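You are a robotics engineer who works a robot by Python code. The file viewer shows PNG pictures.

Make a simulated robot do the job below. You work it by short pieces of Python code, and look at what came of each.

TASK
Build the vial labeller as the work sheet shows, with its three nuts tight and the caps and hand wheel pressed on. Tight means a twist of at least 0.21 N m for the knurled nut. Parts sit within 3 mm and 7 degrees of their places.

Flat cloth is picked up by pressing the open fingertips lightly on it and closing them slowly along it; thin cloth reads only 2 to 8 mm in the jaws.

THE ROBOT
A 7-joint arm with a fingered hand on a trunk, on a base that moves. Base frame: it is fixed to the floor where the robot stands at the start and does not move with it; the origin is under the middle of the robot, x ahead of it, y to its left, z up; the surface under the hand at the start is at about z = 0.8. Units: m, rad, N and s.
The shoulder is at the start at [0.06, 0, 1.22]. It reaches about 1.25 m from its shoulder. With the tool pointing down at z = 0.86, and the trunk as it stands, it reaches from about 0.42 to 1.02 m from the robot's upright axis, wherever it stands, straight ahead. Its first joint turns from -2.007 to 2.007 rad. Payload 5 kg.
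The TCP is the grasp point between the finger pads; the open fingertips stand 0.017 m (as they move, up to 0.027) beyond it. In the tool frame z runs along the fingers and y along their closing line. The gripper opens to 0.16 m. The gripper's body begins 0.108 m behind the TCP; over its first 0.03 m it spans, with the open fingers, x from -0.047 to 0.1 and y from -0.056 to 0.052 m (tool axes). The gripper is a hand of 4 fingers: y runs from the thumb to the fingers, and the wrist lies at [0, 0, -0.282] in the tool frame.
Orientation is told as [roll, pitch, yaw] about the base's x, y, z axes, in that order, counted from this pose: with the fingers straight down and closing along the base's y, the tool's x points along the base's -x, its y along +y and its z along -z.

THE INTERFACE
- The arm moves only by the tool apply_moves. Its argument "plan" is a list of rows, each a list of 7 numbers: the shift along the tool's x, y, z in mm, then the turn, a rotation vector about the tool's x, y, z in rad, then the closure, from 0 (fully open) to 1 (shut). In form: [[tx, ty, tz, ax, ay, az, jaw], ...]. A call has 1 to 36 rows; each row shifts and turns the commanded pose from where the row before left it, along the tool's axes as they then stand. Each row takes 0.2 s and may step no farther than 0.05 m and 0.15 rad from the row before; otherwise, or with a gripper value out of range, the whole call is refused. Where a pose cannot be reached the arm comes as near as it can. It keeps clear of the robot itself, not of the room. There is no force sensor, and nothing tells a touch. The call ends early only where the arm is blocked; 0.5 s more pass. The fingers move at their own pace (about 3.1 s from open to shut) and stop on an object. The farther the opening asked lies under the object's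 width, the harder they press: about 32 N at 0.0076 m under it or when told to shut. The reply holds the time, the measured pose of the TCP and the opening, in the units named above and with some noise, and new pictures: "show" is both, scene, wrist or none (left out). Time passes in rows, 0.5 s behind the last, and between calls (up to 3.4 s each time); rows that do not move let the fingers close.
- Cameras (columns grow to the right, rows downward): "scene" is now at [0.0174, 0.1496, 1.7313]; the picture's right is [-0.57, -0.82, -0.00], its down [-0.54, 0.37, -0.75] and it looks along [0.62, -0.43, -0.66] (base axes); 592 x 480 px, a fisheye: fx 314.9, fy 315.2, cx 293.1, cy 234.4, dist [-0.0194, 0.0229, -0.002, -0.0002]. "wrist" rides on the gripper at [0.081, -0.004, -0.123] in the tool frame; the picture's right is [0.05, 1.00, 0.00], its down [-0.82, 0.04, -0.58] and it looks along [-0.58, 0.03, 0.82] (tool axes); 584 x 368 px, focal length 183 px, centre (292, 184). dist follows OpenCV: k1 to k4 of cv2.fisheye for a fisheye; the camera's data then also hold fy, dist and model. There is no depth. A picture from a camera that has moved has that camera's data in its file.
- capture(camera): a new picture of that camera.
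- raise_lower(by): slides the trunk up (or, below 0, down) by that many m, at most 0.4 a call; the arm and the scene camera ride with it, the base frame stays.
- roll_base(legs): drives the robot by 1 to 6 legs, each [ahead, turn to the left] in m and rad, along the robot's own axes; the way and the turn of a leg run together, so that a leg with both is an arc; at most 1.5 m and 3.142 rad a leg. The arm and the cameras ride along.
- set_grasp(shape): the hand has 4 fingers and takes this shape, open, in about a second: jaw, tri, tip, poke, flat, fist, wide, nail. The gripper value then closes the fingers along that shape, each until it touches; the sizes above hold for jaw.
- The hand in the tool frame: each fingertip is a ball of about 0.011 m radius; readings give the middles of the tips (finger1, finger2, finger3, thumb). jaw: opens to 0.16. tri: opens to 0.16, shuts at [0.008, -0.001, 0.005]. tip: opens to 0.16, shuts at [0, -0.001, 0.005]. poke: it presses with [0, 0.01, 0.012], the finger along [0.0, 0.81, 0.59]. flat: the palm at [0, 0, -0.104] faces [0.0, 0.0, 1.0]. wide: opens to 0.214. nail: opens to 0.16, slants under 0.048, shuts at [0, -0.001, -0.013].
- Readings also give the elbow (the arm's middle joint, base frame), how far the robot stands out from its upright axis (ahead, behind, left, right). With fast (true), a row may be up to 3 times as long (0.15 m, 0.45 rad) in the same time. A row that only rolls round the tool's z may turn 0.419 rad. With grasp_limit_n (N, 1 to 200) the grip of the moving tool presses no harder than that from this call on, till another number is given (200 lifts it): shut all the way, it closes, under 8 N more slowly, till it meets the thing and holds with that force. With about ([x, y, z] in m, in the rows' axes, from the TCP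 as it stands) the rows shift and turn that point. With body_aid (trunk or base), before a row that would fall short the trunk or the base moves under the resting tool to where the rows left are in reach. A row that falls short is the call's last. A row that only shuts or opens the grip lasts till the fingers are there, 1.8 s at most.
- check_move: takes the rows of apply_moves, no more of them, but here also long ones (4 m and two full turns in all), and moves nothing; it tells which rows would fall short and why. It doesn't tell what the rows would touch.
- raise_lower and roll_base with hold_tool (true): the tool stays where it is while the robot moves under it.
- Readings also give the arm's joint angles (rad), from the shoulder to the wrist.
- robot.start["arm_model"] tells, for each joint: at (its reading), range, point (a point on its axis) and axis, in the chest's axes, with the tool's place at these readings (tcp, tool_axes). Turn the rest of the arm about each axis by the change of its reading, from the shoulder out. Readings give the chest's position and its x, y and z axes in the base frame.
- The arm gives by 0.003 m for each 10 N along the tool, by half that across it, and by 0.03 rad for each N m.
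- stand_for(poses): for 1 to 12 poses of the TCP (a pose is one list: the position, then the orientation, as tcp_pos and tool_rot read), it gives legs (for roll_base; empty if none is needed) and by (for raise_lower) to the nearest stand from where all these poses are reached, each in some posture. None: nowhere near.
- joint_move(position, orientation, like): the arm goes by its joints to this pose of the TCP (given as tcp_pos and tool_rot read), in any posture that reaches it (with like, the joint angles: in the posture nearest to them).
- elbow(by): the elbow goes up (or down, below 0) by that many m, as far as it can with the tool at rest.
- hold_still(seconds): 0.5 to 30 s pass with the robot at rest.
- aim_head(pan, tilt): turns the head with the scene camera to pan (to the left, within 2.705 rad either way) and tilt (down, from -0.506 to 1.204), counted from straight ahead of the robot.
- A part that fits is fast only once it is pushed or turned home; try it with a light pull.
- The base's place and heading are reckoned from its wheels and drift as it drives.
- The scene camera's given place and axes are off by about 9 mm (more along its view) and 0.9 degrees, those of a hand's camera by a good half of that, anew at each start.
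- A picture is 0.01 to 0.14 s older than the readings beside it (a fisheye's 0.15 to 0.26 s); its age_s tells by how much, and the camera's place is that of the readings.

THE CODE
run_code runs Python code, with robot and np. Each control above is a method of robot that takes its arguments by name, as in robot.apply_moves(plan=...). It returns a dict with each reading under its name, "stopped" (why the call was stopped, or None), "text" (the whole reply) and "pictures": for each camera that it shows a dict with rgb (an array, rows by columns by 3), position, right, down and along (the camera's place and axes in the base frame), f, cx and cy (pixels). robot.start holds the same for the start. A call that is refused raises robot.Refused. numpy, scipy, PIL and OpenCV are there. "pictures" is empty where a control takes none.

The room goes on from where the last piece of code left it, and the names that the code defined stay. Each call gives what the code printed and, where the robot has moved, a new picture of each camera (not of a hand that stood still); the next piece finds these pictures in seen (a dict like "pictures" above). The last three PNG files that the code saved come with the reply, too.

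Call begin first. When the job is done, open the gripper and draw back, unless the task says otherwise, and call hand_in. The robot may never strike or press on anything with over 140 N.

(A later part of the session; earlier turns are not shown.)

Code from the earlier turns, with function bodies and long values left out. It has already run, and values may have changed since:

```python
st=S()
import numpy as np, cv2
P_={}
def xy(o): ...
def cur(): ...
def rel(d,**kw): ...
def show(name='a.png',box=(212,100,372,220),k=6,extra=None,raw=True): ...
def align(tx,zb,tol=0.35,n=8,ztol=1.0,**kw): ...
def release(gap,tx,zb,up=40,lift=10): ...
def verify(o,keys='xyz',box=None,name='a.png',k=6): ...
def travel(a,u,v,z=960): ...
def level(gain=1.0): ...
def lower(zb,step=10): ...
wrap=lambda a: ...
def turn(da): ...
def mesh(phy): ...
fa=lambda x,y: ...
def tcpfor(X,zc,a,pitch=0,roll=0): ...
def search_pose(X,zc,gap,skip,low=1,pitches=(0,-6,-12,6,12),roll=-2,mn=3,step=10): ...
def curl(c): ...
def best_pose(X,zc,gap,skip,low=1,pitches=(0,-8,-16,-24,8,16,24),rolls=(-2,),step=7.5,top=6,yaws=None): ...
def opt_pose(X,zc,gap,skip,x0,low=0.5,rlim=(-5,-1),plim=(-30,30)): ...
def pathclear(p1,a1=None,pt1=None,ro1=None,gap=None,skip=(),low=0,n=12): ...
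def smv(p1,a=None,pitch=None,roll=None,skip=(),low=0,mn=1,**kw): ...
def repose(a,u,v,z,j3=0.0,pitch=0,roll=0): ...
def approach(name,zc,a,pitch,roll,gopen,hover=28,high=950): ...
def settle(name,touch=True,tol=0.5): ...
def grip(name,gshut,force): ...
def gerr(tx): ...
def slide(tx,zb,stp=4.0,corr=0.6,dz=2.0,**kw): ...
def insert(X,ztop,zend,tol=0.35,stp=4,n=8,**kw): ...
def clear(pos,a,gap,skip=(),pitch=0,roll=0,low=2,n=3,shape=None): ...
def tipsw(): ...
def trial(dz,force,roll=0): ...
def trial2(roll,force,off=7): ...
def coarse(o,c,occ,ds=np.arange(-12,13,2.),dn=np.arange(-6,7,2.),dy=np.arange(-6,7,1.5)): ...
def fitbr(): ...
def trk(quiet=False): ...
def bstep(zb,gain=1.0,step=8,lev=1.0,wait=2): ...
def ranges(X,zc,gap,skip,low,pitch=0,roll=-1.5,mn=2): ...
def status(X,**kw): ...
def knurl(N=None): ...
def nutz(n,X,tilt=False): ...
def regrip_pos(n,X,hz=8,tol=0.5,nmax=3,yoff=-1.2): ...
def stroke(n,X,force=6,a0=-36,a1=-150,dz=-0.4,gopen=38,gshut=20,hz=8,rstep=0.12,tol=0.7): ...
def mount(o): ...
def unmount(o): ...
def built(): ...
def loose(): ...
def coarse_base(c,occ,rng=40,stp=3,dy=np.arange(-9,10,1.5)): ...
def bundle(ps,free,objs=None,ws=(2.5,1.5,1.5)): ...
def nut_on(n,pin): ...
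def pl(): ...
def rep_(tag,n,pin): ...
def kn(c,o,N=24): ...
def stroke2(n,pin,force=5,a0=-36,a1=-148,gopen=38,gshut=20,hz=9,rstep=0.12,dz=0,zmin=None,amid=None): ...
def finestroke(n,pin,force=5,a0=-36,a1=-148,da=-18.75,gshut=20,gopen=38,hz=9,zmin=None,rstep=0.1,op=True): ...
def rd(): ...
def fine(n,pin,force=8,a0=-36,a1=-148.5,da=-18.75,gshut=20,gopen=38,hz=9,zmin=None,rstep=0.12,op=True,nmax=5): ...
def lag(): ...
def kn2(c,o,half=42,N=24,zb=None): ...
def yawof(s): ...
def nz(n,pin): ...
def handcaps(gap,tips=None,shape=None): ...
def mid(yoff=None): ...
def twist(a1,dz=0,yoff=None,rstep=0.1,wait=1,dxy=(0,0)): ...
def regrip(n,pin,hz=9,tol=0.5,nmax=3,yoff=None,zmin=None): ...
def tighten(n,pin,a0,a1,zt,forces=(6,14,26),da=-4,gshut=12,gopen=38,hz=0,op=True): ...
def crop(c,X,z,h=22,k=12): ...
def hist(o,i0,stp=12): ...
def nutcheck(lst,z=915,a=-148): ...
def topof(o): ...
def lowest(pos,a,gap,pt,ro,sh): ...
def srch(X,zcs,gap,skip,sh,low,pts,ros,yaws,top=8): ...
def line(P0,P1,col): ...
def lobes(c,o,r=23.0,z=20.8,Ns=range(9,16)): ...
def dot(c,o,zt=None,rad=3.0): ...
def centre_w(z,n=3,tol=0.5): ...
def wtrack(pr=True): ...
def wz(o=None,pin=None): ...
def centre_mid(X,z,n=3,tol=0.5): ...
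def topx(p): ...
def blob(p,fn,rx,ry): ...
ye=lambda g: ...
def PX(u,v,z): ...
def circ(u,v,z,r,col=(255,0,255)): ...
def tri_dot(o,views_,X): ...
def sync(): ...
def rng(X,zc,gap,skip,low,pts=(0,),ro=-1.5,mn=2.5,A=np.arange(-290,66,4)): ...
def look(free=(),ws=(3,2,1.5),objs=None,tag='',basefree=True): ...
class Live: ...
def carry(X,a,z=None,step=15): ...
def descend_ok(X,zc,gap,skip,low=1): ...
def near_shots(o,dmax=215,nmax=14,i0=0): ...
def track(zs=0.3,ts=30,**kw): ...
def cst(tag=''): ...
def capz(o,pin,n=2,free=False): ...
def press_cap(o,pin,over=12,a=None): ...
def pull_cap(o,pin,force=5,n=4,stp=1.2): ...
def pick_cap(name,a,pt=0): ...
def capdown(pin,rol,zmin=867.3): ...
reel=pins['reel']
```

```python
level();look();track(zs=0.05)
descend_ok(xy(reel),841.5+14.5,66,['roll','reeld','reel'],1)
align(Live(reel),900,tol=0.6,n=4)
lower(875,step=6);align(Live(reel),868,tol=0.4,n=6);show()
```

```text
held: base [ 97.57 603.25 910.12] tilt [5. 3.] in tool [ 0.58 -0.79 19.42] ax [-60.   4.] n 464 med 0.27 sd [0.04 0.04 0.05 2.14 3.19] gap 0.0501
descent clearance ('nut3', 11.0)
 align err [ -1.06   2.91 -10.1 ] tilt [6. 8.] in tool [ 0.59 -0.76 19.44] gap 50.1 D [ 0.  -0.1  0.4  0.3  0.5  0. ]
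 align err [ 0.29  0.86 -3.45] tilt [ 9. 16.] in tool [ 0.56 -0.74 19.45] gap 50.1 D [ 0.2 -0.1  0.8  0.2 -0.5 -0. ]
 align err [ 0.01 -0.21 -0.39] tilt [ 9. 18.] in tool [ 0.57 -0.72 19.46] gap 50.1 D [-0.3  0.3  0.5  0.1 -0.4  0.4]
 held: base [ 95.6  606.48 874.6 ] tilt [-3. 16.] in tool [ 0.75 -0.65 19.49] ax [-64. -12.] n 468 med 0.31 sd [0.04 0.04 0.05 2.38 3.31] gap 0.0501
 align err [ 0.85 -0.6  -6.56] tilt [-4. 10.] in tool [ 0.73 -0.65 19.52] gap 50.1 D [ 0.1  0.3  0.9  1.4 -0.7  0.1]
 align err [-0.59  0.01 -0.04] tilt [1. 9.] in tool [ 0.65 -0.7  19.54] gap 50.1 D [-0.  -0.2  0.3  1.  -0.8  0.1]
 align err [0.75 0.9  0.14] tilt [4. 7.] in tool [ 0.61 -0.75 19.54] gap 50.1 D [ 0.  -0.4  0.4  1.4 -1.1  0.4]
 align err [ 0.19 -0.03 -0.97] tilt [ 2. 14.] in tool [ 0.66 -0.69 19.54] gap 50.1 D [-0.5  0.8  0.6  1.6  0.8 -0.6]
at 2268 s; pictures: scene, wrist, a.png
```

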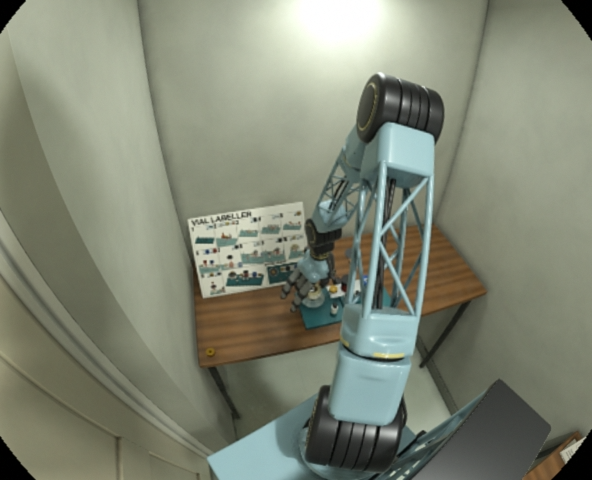

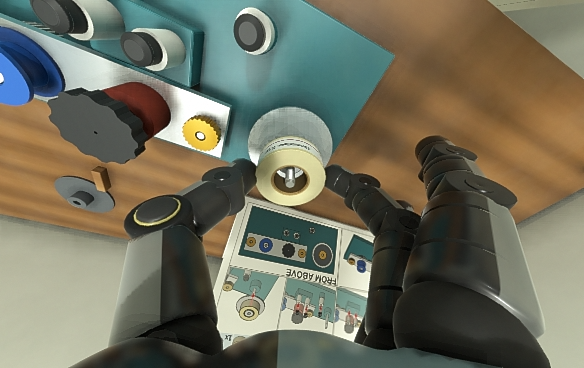

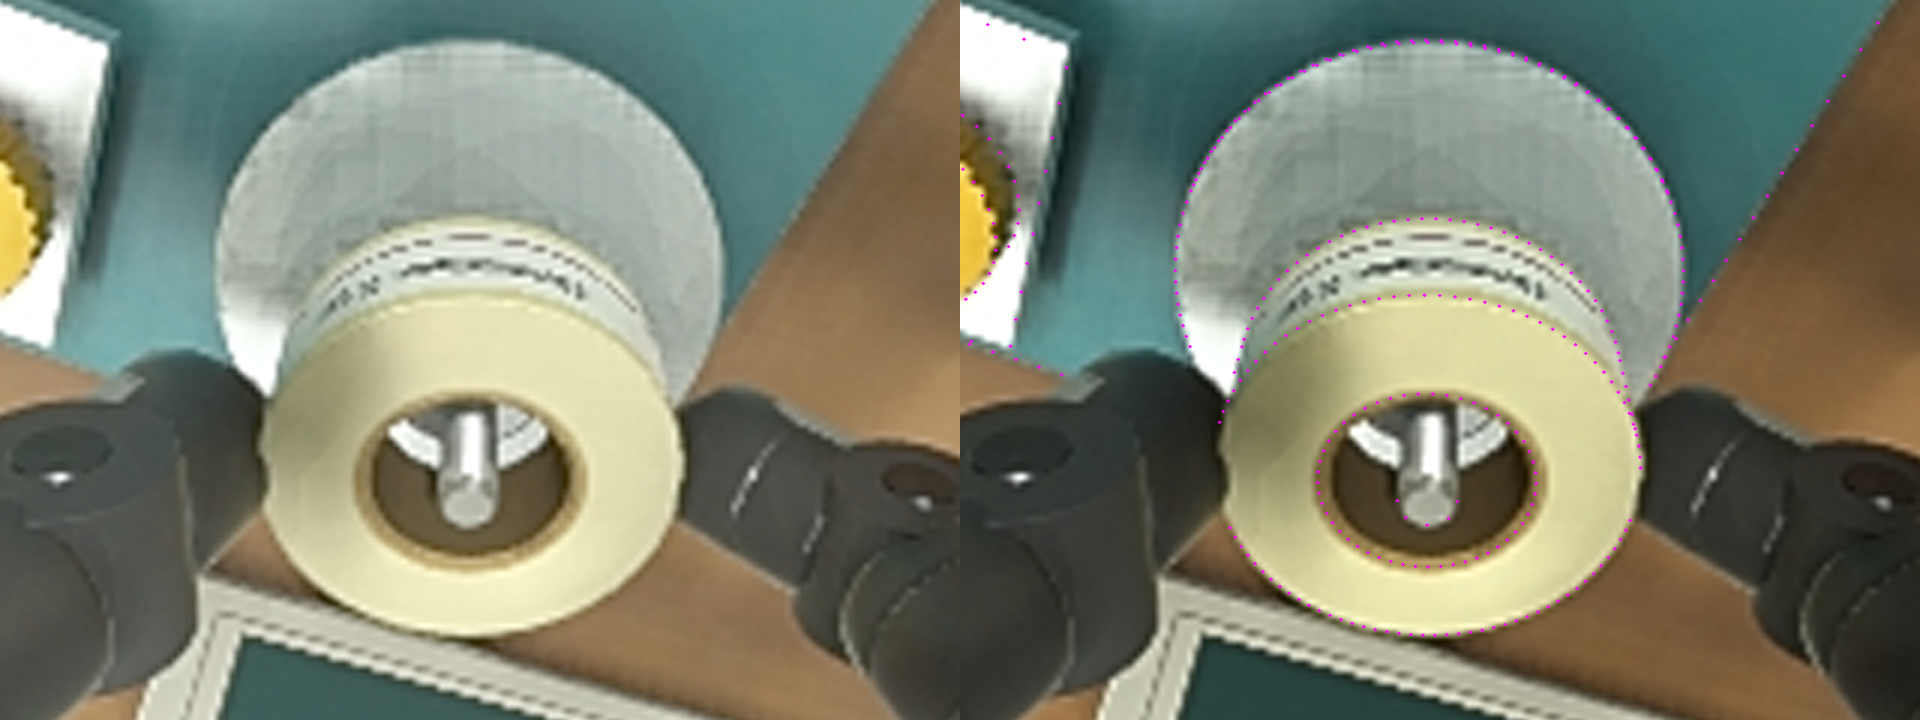

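```python
ok=insert(Live(reel),863,842.3,stp=3,tol=0.4,n=6);print(ok);show()
```

```text
held: base [ 96.37 606.08 865.29] tilt [ 5. 12.] in tool [ 0.59 -0.71 19.54] ax [-58.  -6.] n 465 med 0.24 sd [0.04 0.04 0.05 2.2  3.21] gap 0.0501
 align err [ 0.18 -0.28  0.69] tilt [ 5. 13.] in tool [ 0.6  -0.72 19.54] gap 50.1 D [-0.  -0.1  0.5  1.5 -1.3  0.3]
 down err [-0.68  0.66 -3.23] tilt [ 5. 11.] in tool [ 0.61 -0.71 19.53] gap 50.1 cmd-true [ 0.3  1.  -0.1]
 down err [-0.42  0.46 -1.13] tilt [2. 8.] in tool [ 0.65 -0.71 19.52] gap 50.1 cmd-true [ 0.3  1.  -0. ]
 down err [ 0.33 -0.12 -0.48] tilt [3. 6.] in tool [ 0.64 -0.74 19.51] gap 50.1 cmd-true [ 0.9  0.5 -0.5]
 slide base err [ -0.76  -0.18 -15.37] grip err [-0.83 -0.15] tilt [2. 5.] gap 50.1 dz -0.2
 slide base err [  0.74  -0.34 -12.04] grip err [ 0.62 -0.27] tilt [5. 8.] gap 50.1 dz 0.2
 slide base err [ 0.18 -0.38 -9.14] grip err [ 0.04 -0.33] tilt [4. 9.] gap 50.1 dz 0.1
 slide base err [ 0.22  0.33 -5.45] grip err [0.12 0.38] tilt [3. 7.] gap 50.1 dz 0.7
 slide base err [-0.04  0.36 -3.09] grip err [-0.06  0.36] tilt [1. 1.] gap 50.1 dz 0.1
 slide base err [-0.18 -0.03  0.01] grip err [-0.03  0.04] tilt [  4. -10.] gap 50.1 dz 0.2
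True
at 2273 s; pictures: scene, wrist, a.png
```

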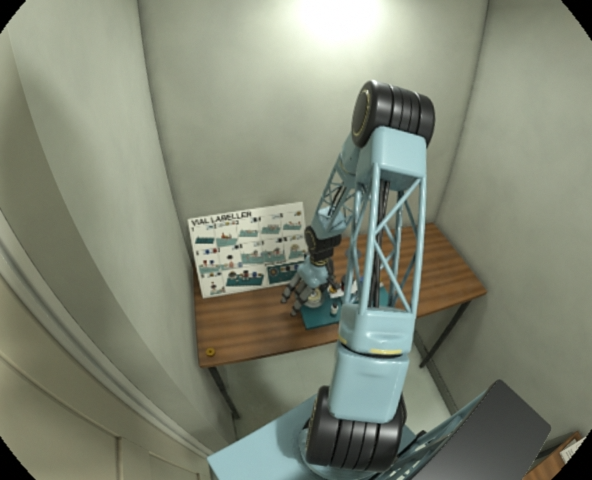

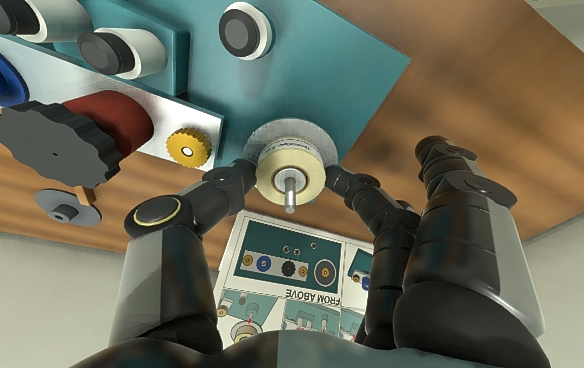

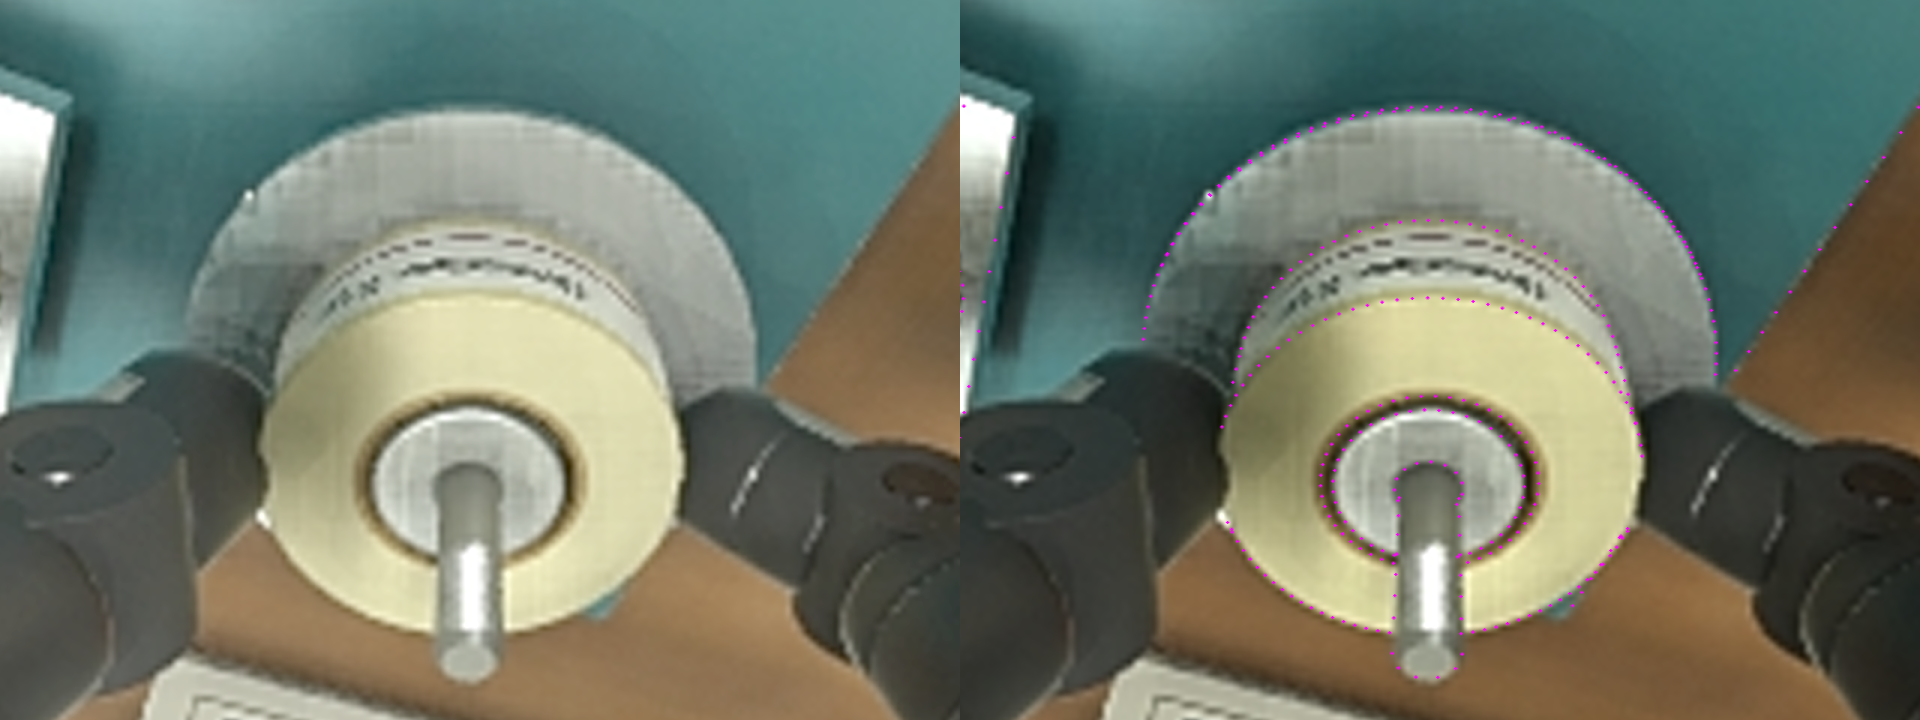

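```python
roll_=release(64,xy(reel),841.5,up=45,lift=8);verify(roll_);mount(roll_);sync()
d=P_['disc'];print(d.p)
rng(xy(d),813.6,45,['disc'],1)
rng(xy(d),813.6,40,['disc'],0)
rng(xy(reel),863+12,45,['disc','roll','reeld','reel'],1)
```

```text
verify roll {'x': np.float64(-0.04), 'y': np.float64(0.31), 'z': 0.0} sd [0.26 0.29 0.24]
{'x': 341.41131282084746, 'y': 810.560207561894, 'z': 801.6, 'tx': 0.0, 'ty': 0.0, 'yaw': 0.0, 'R': 35.68708889571178, 't': 2.6, 'r': 10.75773284774523, 'h': 16.3, 'ri': 4.453252296224319}
  pitch 0 [(-290, -238, 'best', -282, ('table', 9.8)), (-206, -206, 'best', -206, ('rest2', 3.7)), (-174, -158, 'best', -166, ('rest1', 7.2)), (-34, 22, 'best', -30, ('table', 9.8))]
  pitch 0 [(-290, -158, 'best', -242, ('plate', 22.3)), (-34, 26, 'best', -22, ('table', 22.7))]
  pitch 0 [(-290, -258, 'best', -290, ('bossR', 30.6)), (-242, -230, 'best', -234, ('cap3', 14.8)), (-142, 62, 'best', -126, ('bossR', 30.6))]
at 2277 s; pictures: scene, wrist, a.png
```

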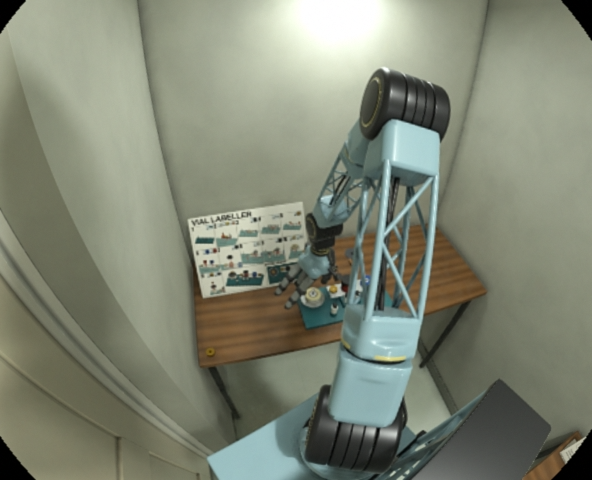

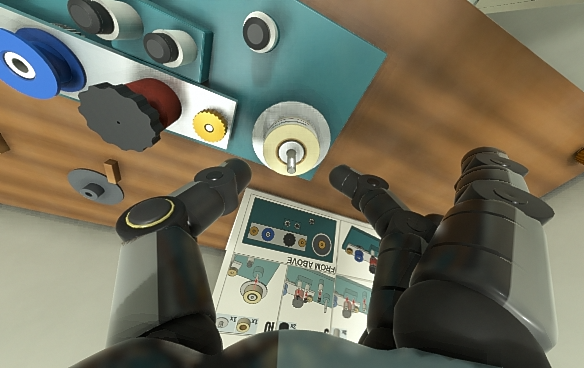

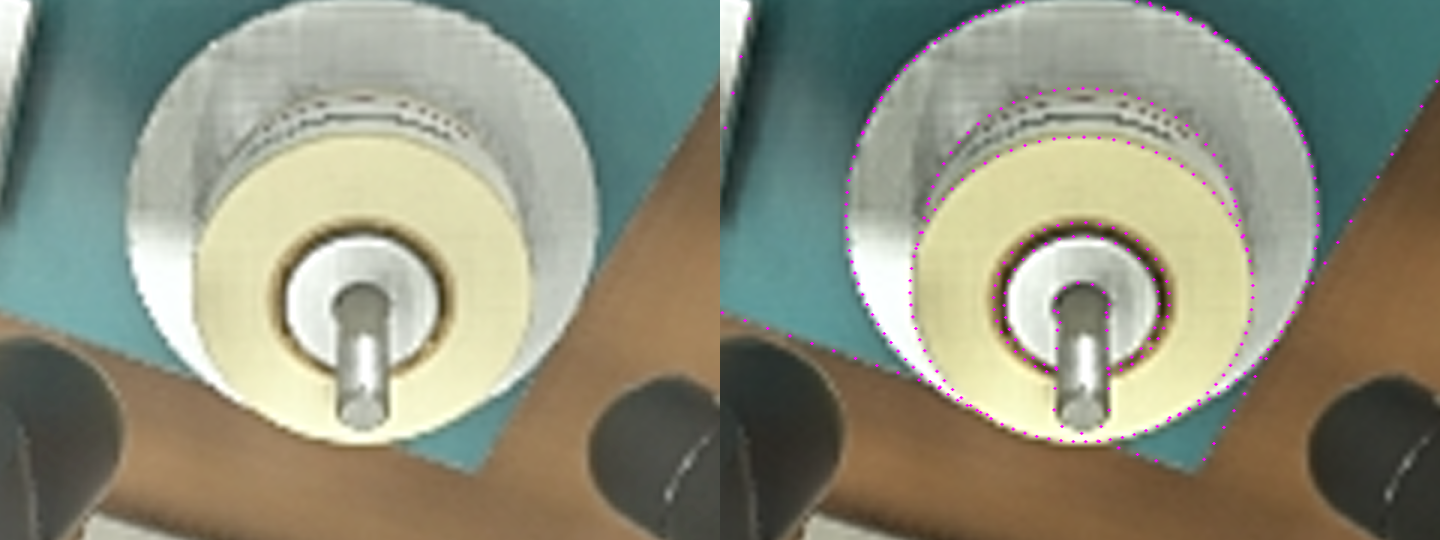

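```python
smv([*cur()[:2],950],step=15)
approach('disc',816.3,-15,0,-1.5,38);show()
```

```text
clear [('table', 19.2), ('rest1', 24.4), ('back', 39.0)]
 centre err [-2.3   3.11  0.77] D [ 0.  -0.   0.  -0.1  0.1 -0. ] n 301 part [340.66 811.27]
 centre err [-0.65  1.19  0.21] D [-0.1  0.  -0.3 -0.4  0.1  0. ] n 299 part [341.74 811.13]
 centre err [ 0.2  -1.02  0.87] D [ 0.   0.  -0.3 -0.3 -0.2 -0. ] n 311 part [341.37 810.91]
at 2287 s; pictures: scene, wrist, a.png
```

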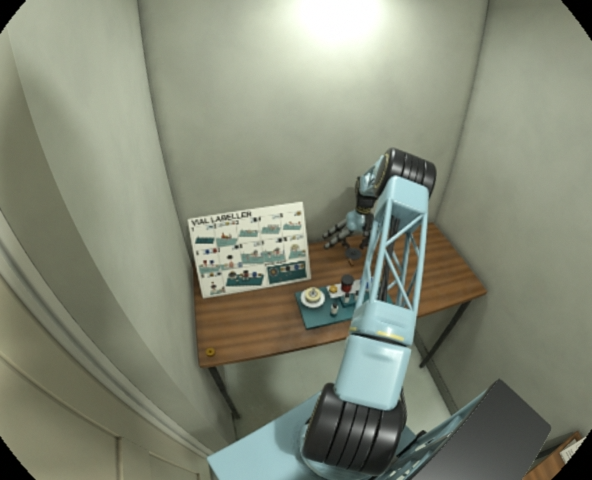

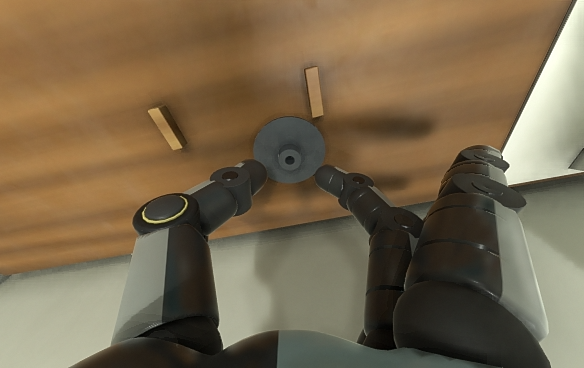

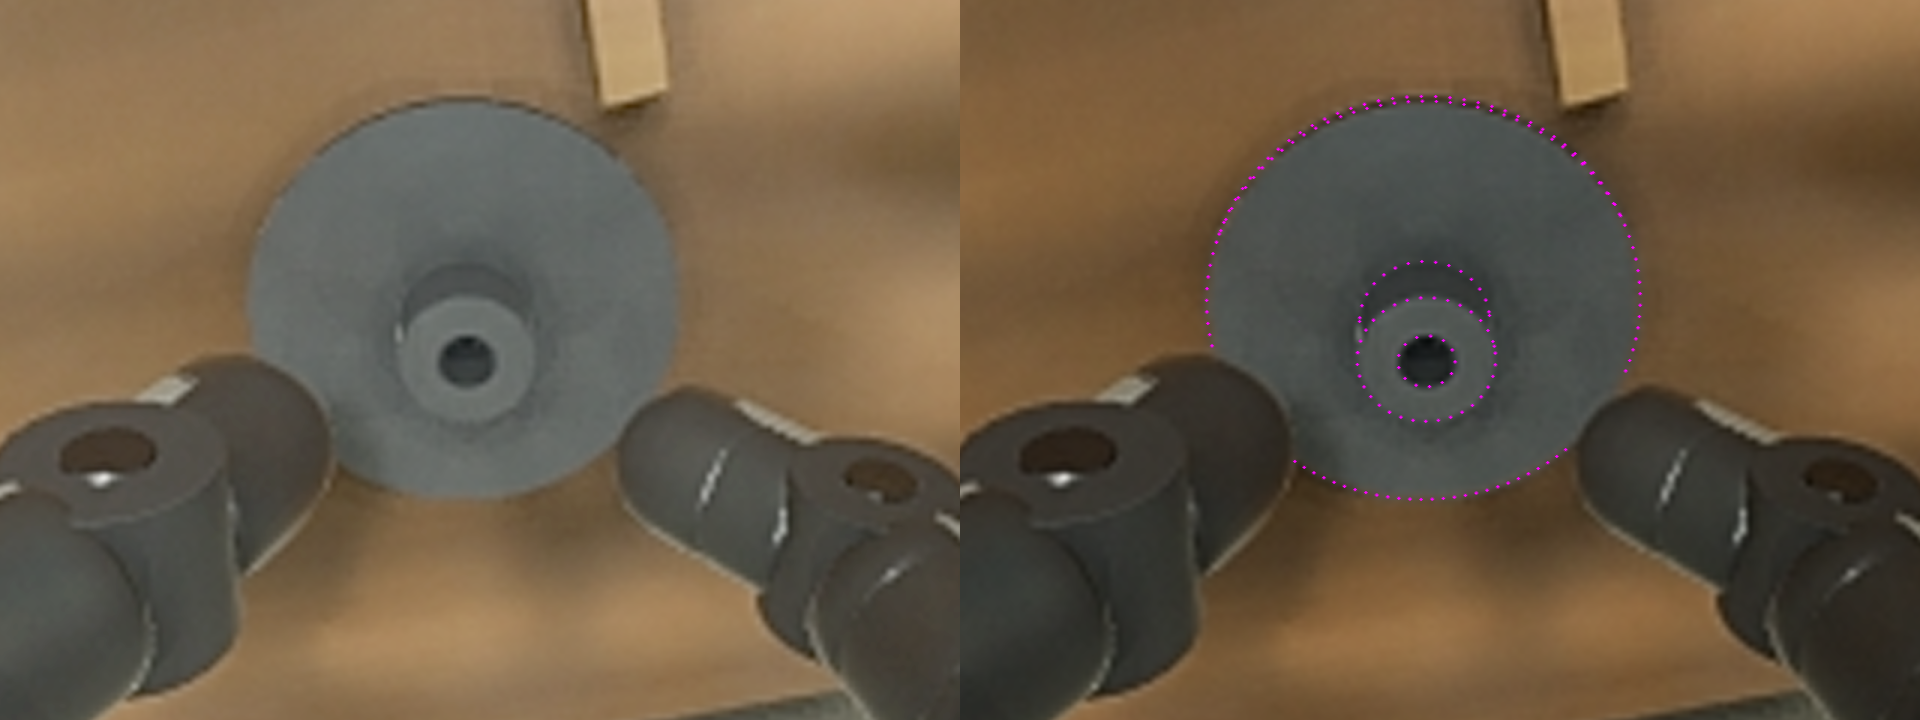

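```python
settle('disc',True)
grip('disc',12,5);show()
```

```text
centre err [ 1.37 -1.12 -0.8 ] D [ 0.   0.  -0.7 -0.5  0.1 -0. ] n 286 part [340.89 810.73]
 centre err [0.09 0.29 1.32] D [-0.  -0.  -0.2 -0.2  0.2  0. ] n 291 part [341.37 810.96]
 centre err [-0.01  0.17 -0.78] D [ 0.   0.  -0.7 -0.4  0.2 -0. ] n 275 part [341.28 810.9 ]
 centre err [-0.2   0.07 -0.26] D [ 0.  -0.  -0.7 -0.5  0.3 -0. ] n 298 part [341.25 810.9 ]
 before closing: mid [341.01 811.87 816.88] [340.9  811.77] cmd-true [-1.   2.  -0.1]
 gap 0.0224 [[30.0, 106.0, 0.0], [0.0, 20.0, 6.0], [-29.0, 103.0, 1.0], [0.0, -21.0, 2.0]]
 held: base [340.44 812.86 801.59] tilt [ 0. -2.] in tool [-0.13  0.08 19.59] ax [ 2. 31.] n 420 med 0.22 sd [0.05 0.05 0.05 3.94 5.2 ] gap 0.0224
 held: base [341.64 810.93 806.65] tilt [ 9. 19.] in tool [-0.13 -0.36 19.59] ax [ 4. 11.] n 383 med 0.23 sd [0.06 0.05 0.05 4.43 6.75] gap 0.0222
at 2296 s; pictures: scene, wrist, a.png
```

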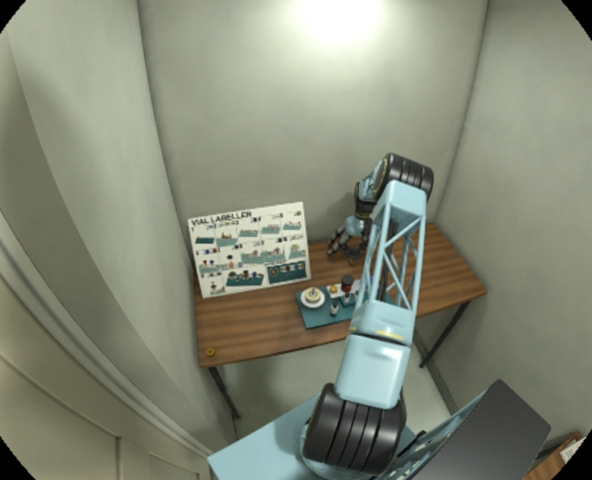

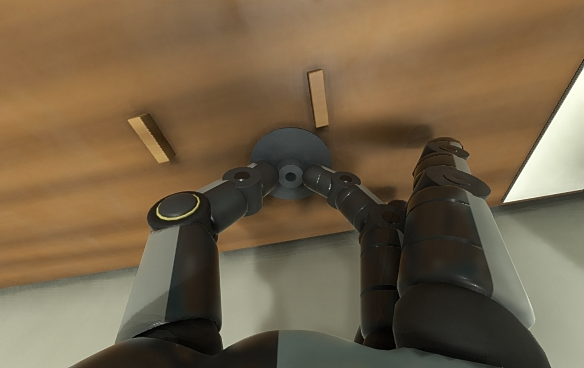

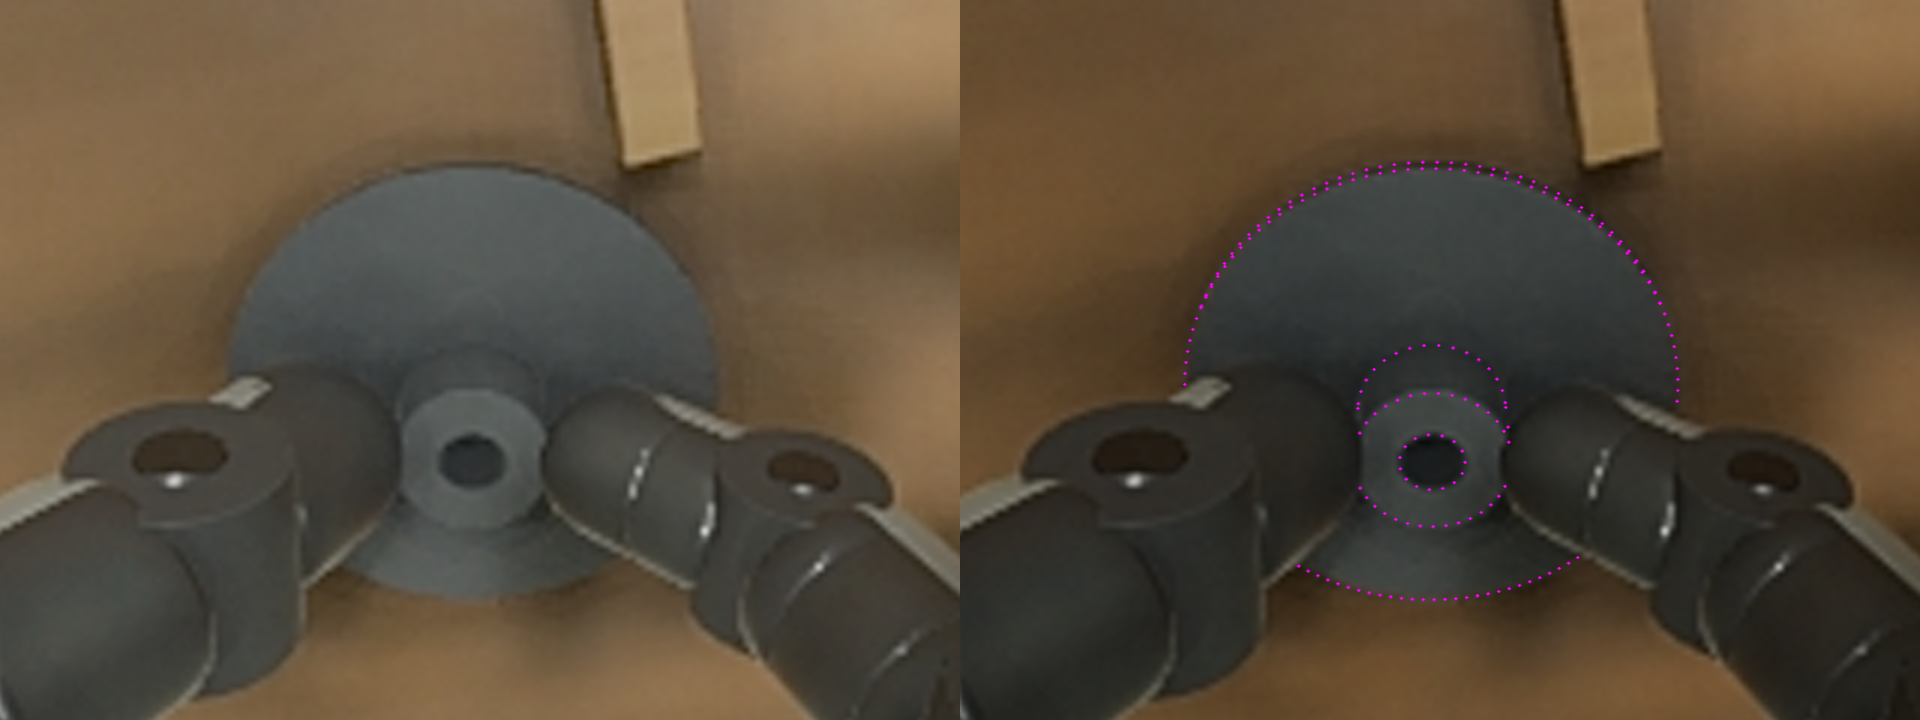

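```python
for i in range(4):
    rel([0,0,0],wait=8);look();track(zs=0.05,ts=30);print((np.array(st.r['fingertips'])*1000).round(1)[[1,3]].tolist())
show()
```

```text
held: base [341.71 810.89 806.53] tilt [ 7. 19.] in tool [-0.11 -0.37 19.61] ax [ 3. 10.] n 407 med 0.22 sd [0.05 0.05 0.05 4.02 6.05] gap 0.0222
[[0.5, 19.5, 4.5], [0.3, -22.0, 2.9]]
 held: base [341.64 810.97 806.51] tilt [ 9. 22.] in tool [-0.13 -0.31 19.63] ax [3. 7.] n 402 med 0.19 sd [0.05 0.05 0.05 3.96 5.97] gap 0.0222
[[0.5, 19.5, 4.5], [0.3, -22.0, 2.9]]
 held: base [341.53 810.71 806.48] tilt [-5.  2.] in tool [ 0.11 -0.24 19.66] ax [-4. 30.] n 390 med 0.22 sd [0.05 0.05 0.05 4.01 5.91] gap 0.0204
[[0.7, 19.9, 6.1], [-0.2, -20.8, 3.0]]
 held: base [341.52 810.76 806.46] tilt [-6.  0.] in tool [ 0.11 -0.25 19.68] ax [-5. 32.] n 399 med 0.2 sd [0.05 0.05 0.05 3.82 5.57] gap 0.0204
[[0.7, 19.9, 6.1], [-0.2, -20.8, 3.0]]
at 2303 s; pictures: scene, wrist, a.png
```

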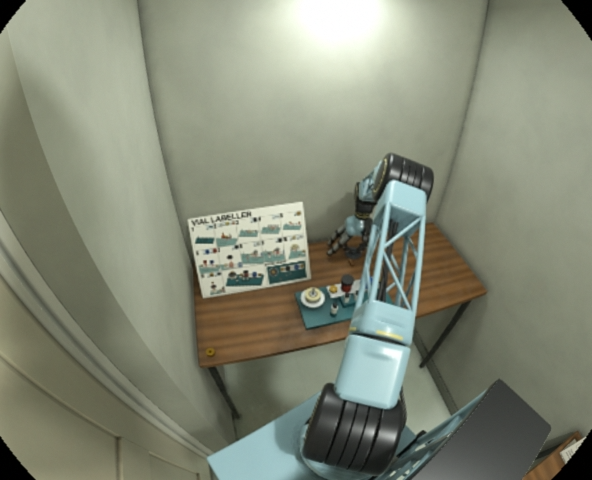

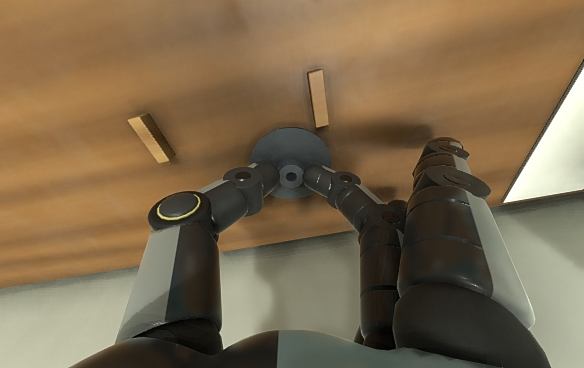

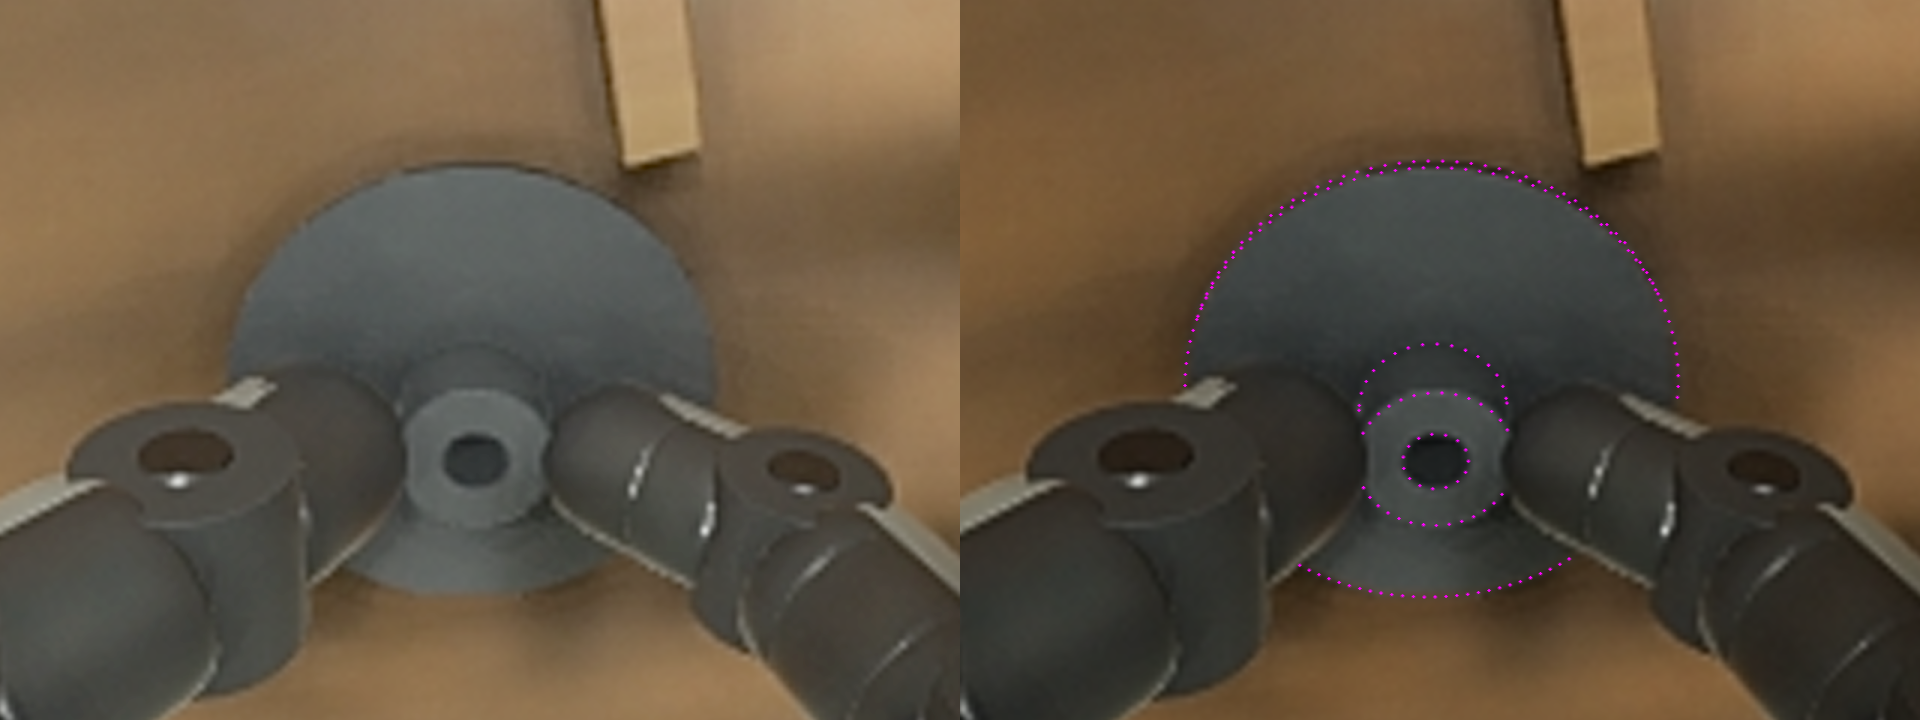

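```python
rel([0,0,30],step=8,wait=0)
carry(xy(reel),5,step=14);sync();track(zs=0.05);level();look();track(zs=0.05)
descend_ok(xy(reel),863+15,40,['disc','roll','reeld','reel'],1);show()
```

```text
held: base [ 96.68 604.75 911.38] tilt [14.  8.] in tool [-0.17 -0.4  19.71] ax [14. 23.] n 451 med 0.27 sd [0.05 0.04 0.05 3.12 4.62] gap 0.0201
[0.838, 0.628, 0.305, 2.073, -0.323, 0.492, -1.585]
 held: base [ 96.73 604.9  911.36] tilt [24. 10.] in tool [-0.27 -0.37 19.73] ax [24. 22.] n 446 med 0.26 sd [0.06 0.04 0.05 3.06 4.93] gap 0.0201
 held: base [ 96.23 605.37 912.23] tilt [-19.  17.] in tool [-0.05 -0.29 19.79] ax [ 2. 10.] n 444 med 0.25 sd [0.05 0.04 0.05 2.47 4.17] gap 0.0201
descent clearance ('nut3', 28.8)
at 2313 s; pictures: scene, wrist, a.png
```

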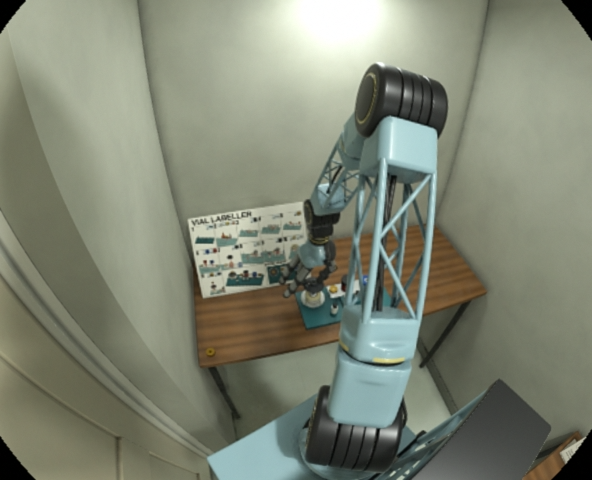

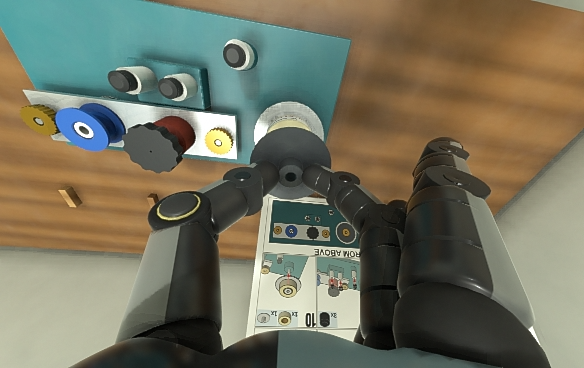

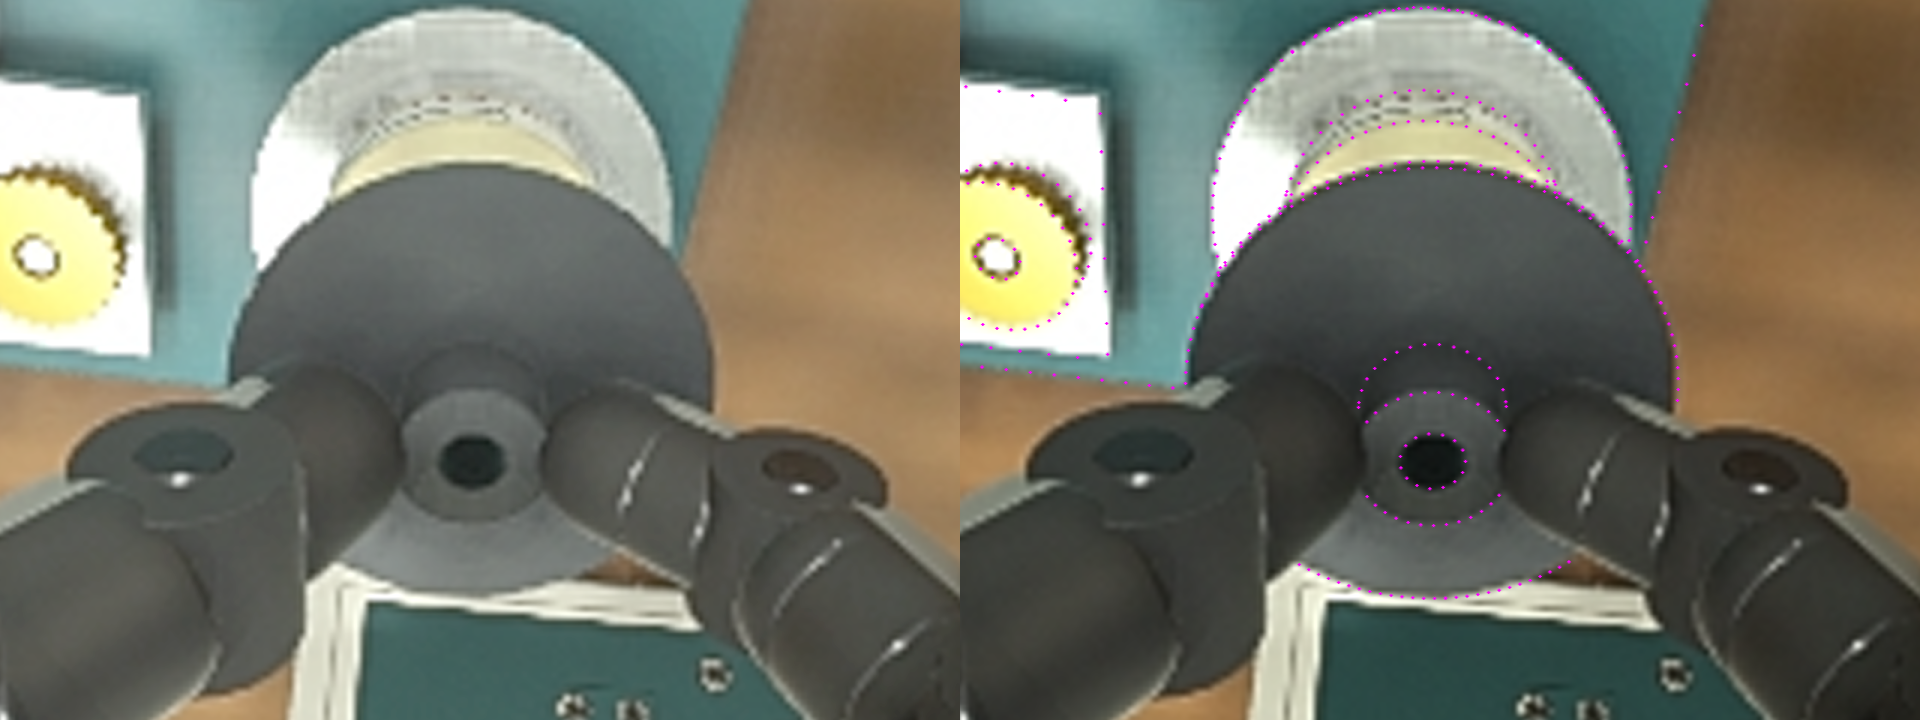

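```python
ok=insert(Live(reel),893.8,864.3,stp=4,tol=0.35,n=8);print(ok);show()
```

```text
held: base [ 95.79 605.23 895.09] tilt [-18.   8.] in tool [-0.05 -0.36 19.83] ax [ 2. 17.] n 442 med 0.26 sd [0.05 0.04 0.05 2.38 4.25] gap 0.0201
 align err [0.59 0.69 1.73] tilt [-17.   8.] in tool [-0.07 -0.37 19.87] gap 20.1 D [ 0.2  0.1  0.6  2.4  0.  -0.3]
 align err [ 0.33 -0.93 -0.05] tilt [ 8. 14.] in tool [-0.38 -0.32 19.88] gap 20.1 D [ 0.4 -0.6  0.4  2.5  0.2 -0.1]
 align err [-0.52  0.23  0.25] tilt [27. 16.] in tool [-0.54 -0.29 19.86] gap 20.1 D [-0.2 -0.5  1.   1.9 -0.  -0.7]
 align err [ 0.28 -0.67 -0.61] tilt [13. 18.] in tool [-0.43 -0.28 19.87] gap 20.1 D [-0.4  0.5  0.4  2.1  0.7 -0.3]
 align err [ 0.42  0.11 -0.27] tilt [24. 18.] in tool [-0.52 -0.3  19.86] gap 20.1 D [ 0.1 -0.3  0.3  2.3  0.1  0.2]
 align err [ 0.32 -0.07 -0.03] tilt [25. 19.] in tool [-0.53 -0.29 19.84] gap 20.1 D [ 0.  -0.2  0.3  2.3  0.2  0. ]
 down err [ 0.12 -0.34 -3.06] tilt [46. 20.] in tool [-0.53 -0.29 19.8 ] gap 20.1 cmd-true [ 1.3 -1.6  0.7]
 down err [ 0.12 -0.46 -1.02] tilt [74. 23.] in tool [-0.59 -0.26 19.74] gap 20.1 cmd-true [ 1.4 -1.7  0.8]
 down err [0.38 0.46 0.01] tilt [81. 16.] in tool [-0.77 -0.29 19.7 ] gap 20.1 cmd-true [ 1.8 -0.6  0.8]
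 slide base err [  0.16  -0.31 -22.45] grip err [-0.41  0.82] tilt [77. 39.] gap 20.1 dz 1.4
 slide base err [  0.3    0.3  -18.49] grip err [-0.18  1.11] tilt [56. 33.] gap 20.1 dz 1.4
 slide base err [ -0.08   1.28 -15.24] grip err [-0.53  0.43] tilt [-58.  31.] gap 20.0 dz 0.6
 slide base err [ -0.14   1.53 -11.29] grip err [-0.42  0.31] tilt [-82.  19.] gap 20.0 dz 0.5
 slide base err [ 0.31  1.5  -7.26] grip err [0.07 0.26] tilt [-83.  16.] gap 20.0 dz 0.5
 slide base err [ 0.26  1.43 -2.51] grip err [-0.03  0.29] tilt [-76.  19.] gap 20.0 dz 1.2
 slide base err [ 0.14  0.35 -1.19] grip err [-0.2   0.24] tilt [-8. 23.] gap 20.0 dz -0.1
 slide base err [ 0.16  0.23 -0.85] grip err [-0.26  0.21] tilt [-2. 28.] gap 20.1 dz -0.9
 slide base err [ 0.21  0.12 -0.44] grip err [-0.25  0.15] tilt [ 2. 31.] gap 20.3 dz -1.3
True
at 2325 s; pictures: scene, wrist, a.png
```

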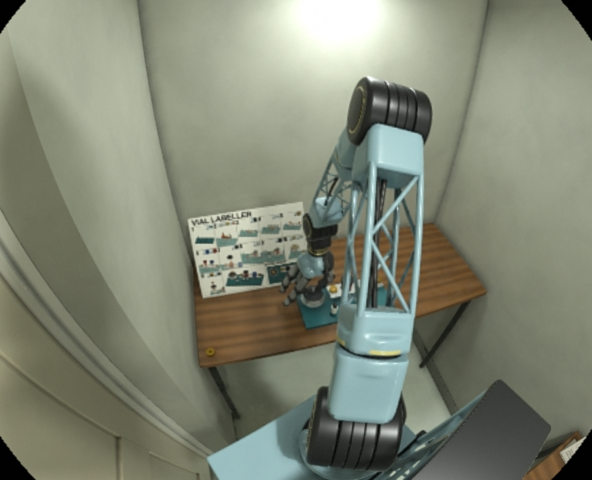

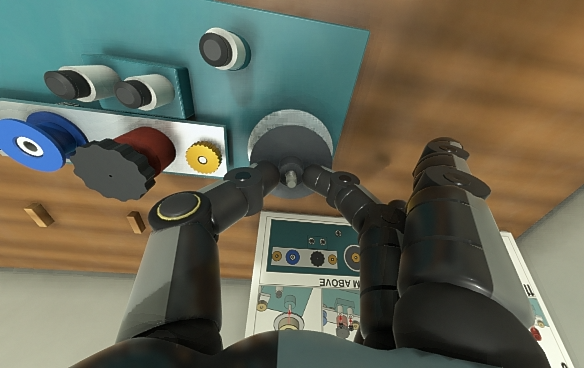

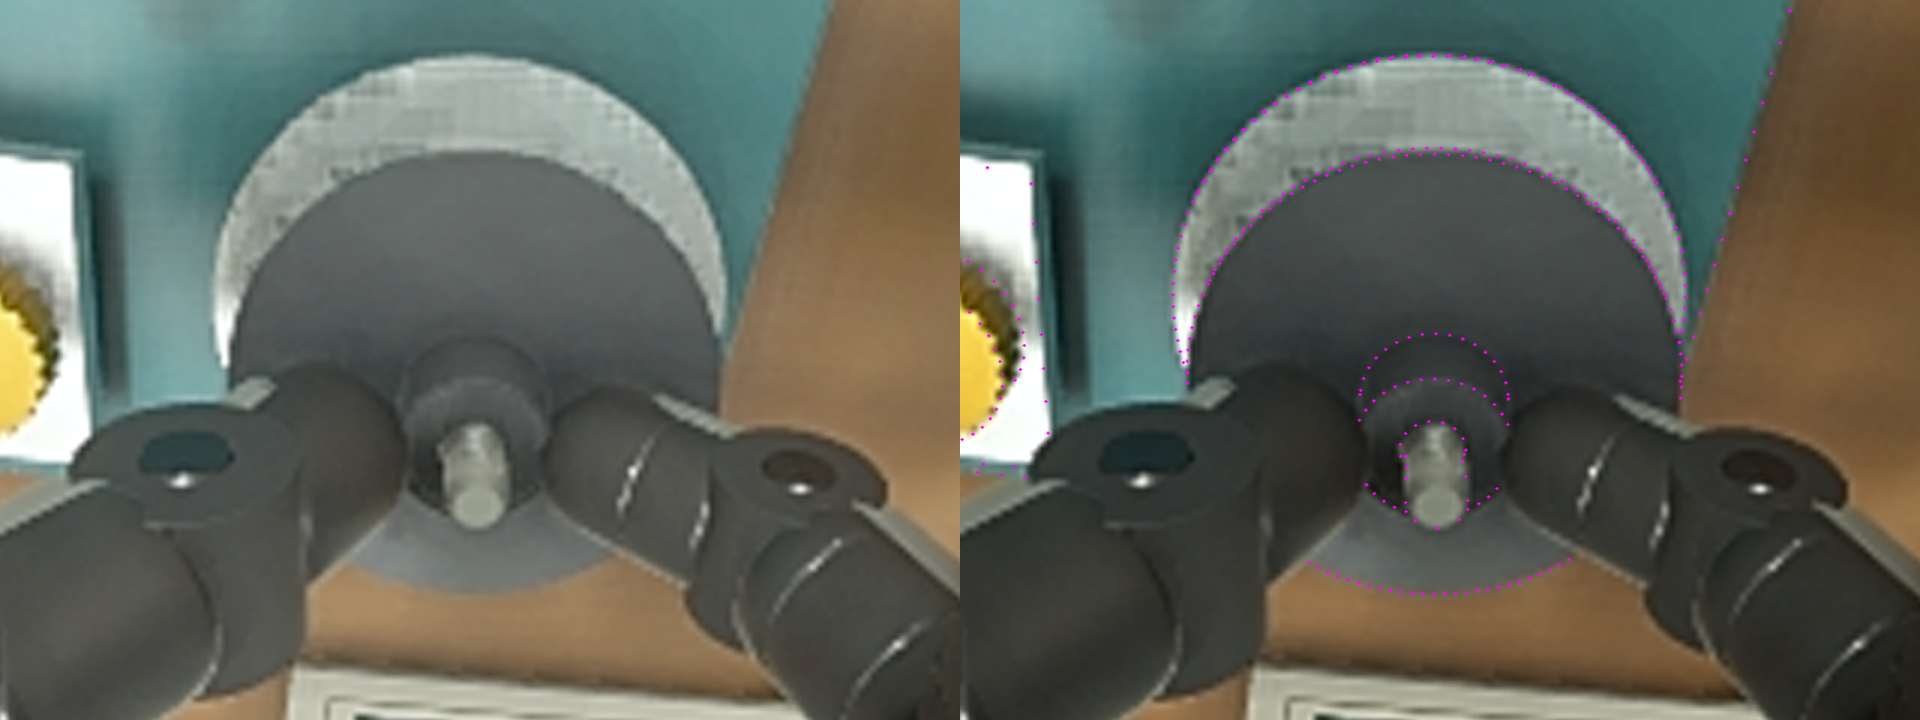

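```python
disc_=release(40,xy(reel),864.5,up=35,lift=8);verify(disc_,keys=['x','y','z','tx','ty']);verify(disc_);print(disc_.p)
```

```text
verify disc {'x': np.float64(-0.51), 'y': np.float64(-0.78), 'z': 0.98, 'tx': 1.15, 'ty': 0.48} sd [0.26 0.27 0.23 1.84 1.91]
 verify disc {'x': np.float64(-0.5), 'y': np.float64(-0.8), 'z': 1.05} sd [0.26 0.27 0.23]
{'x': np.float64(96.4833849384941), 'y': np.float64(605.6905014903001), 'z': 864.5, 'tx': 0, 'ty': 0, 'yaw': 0.0, 'R': 35.68708889571178, 't': 2.6, 'r': 10.75773284774523, 'h': 16.3, 'ri': 4.453252296224319}
at 2329 s; pictures: scene, wrist, a.png
```

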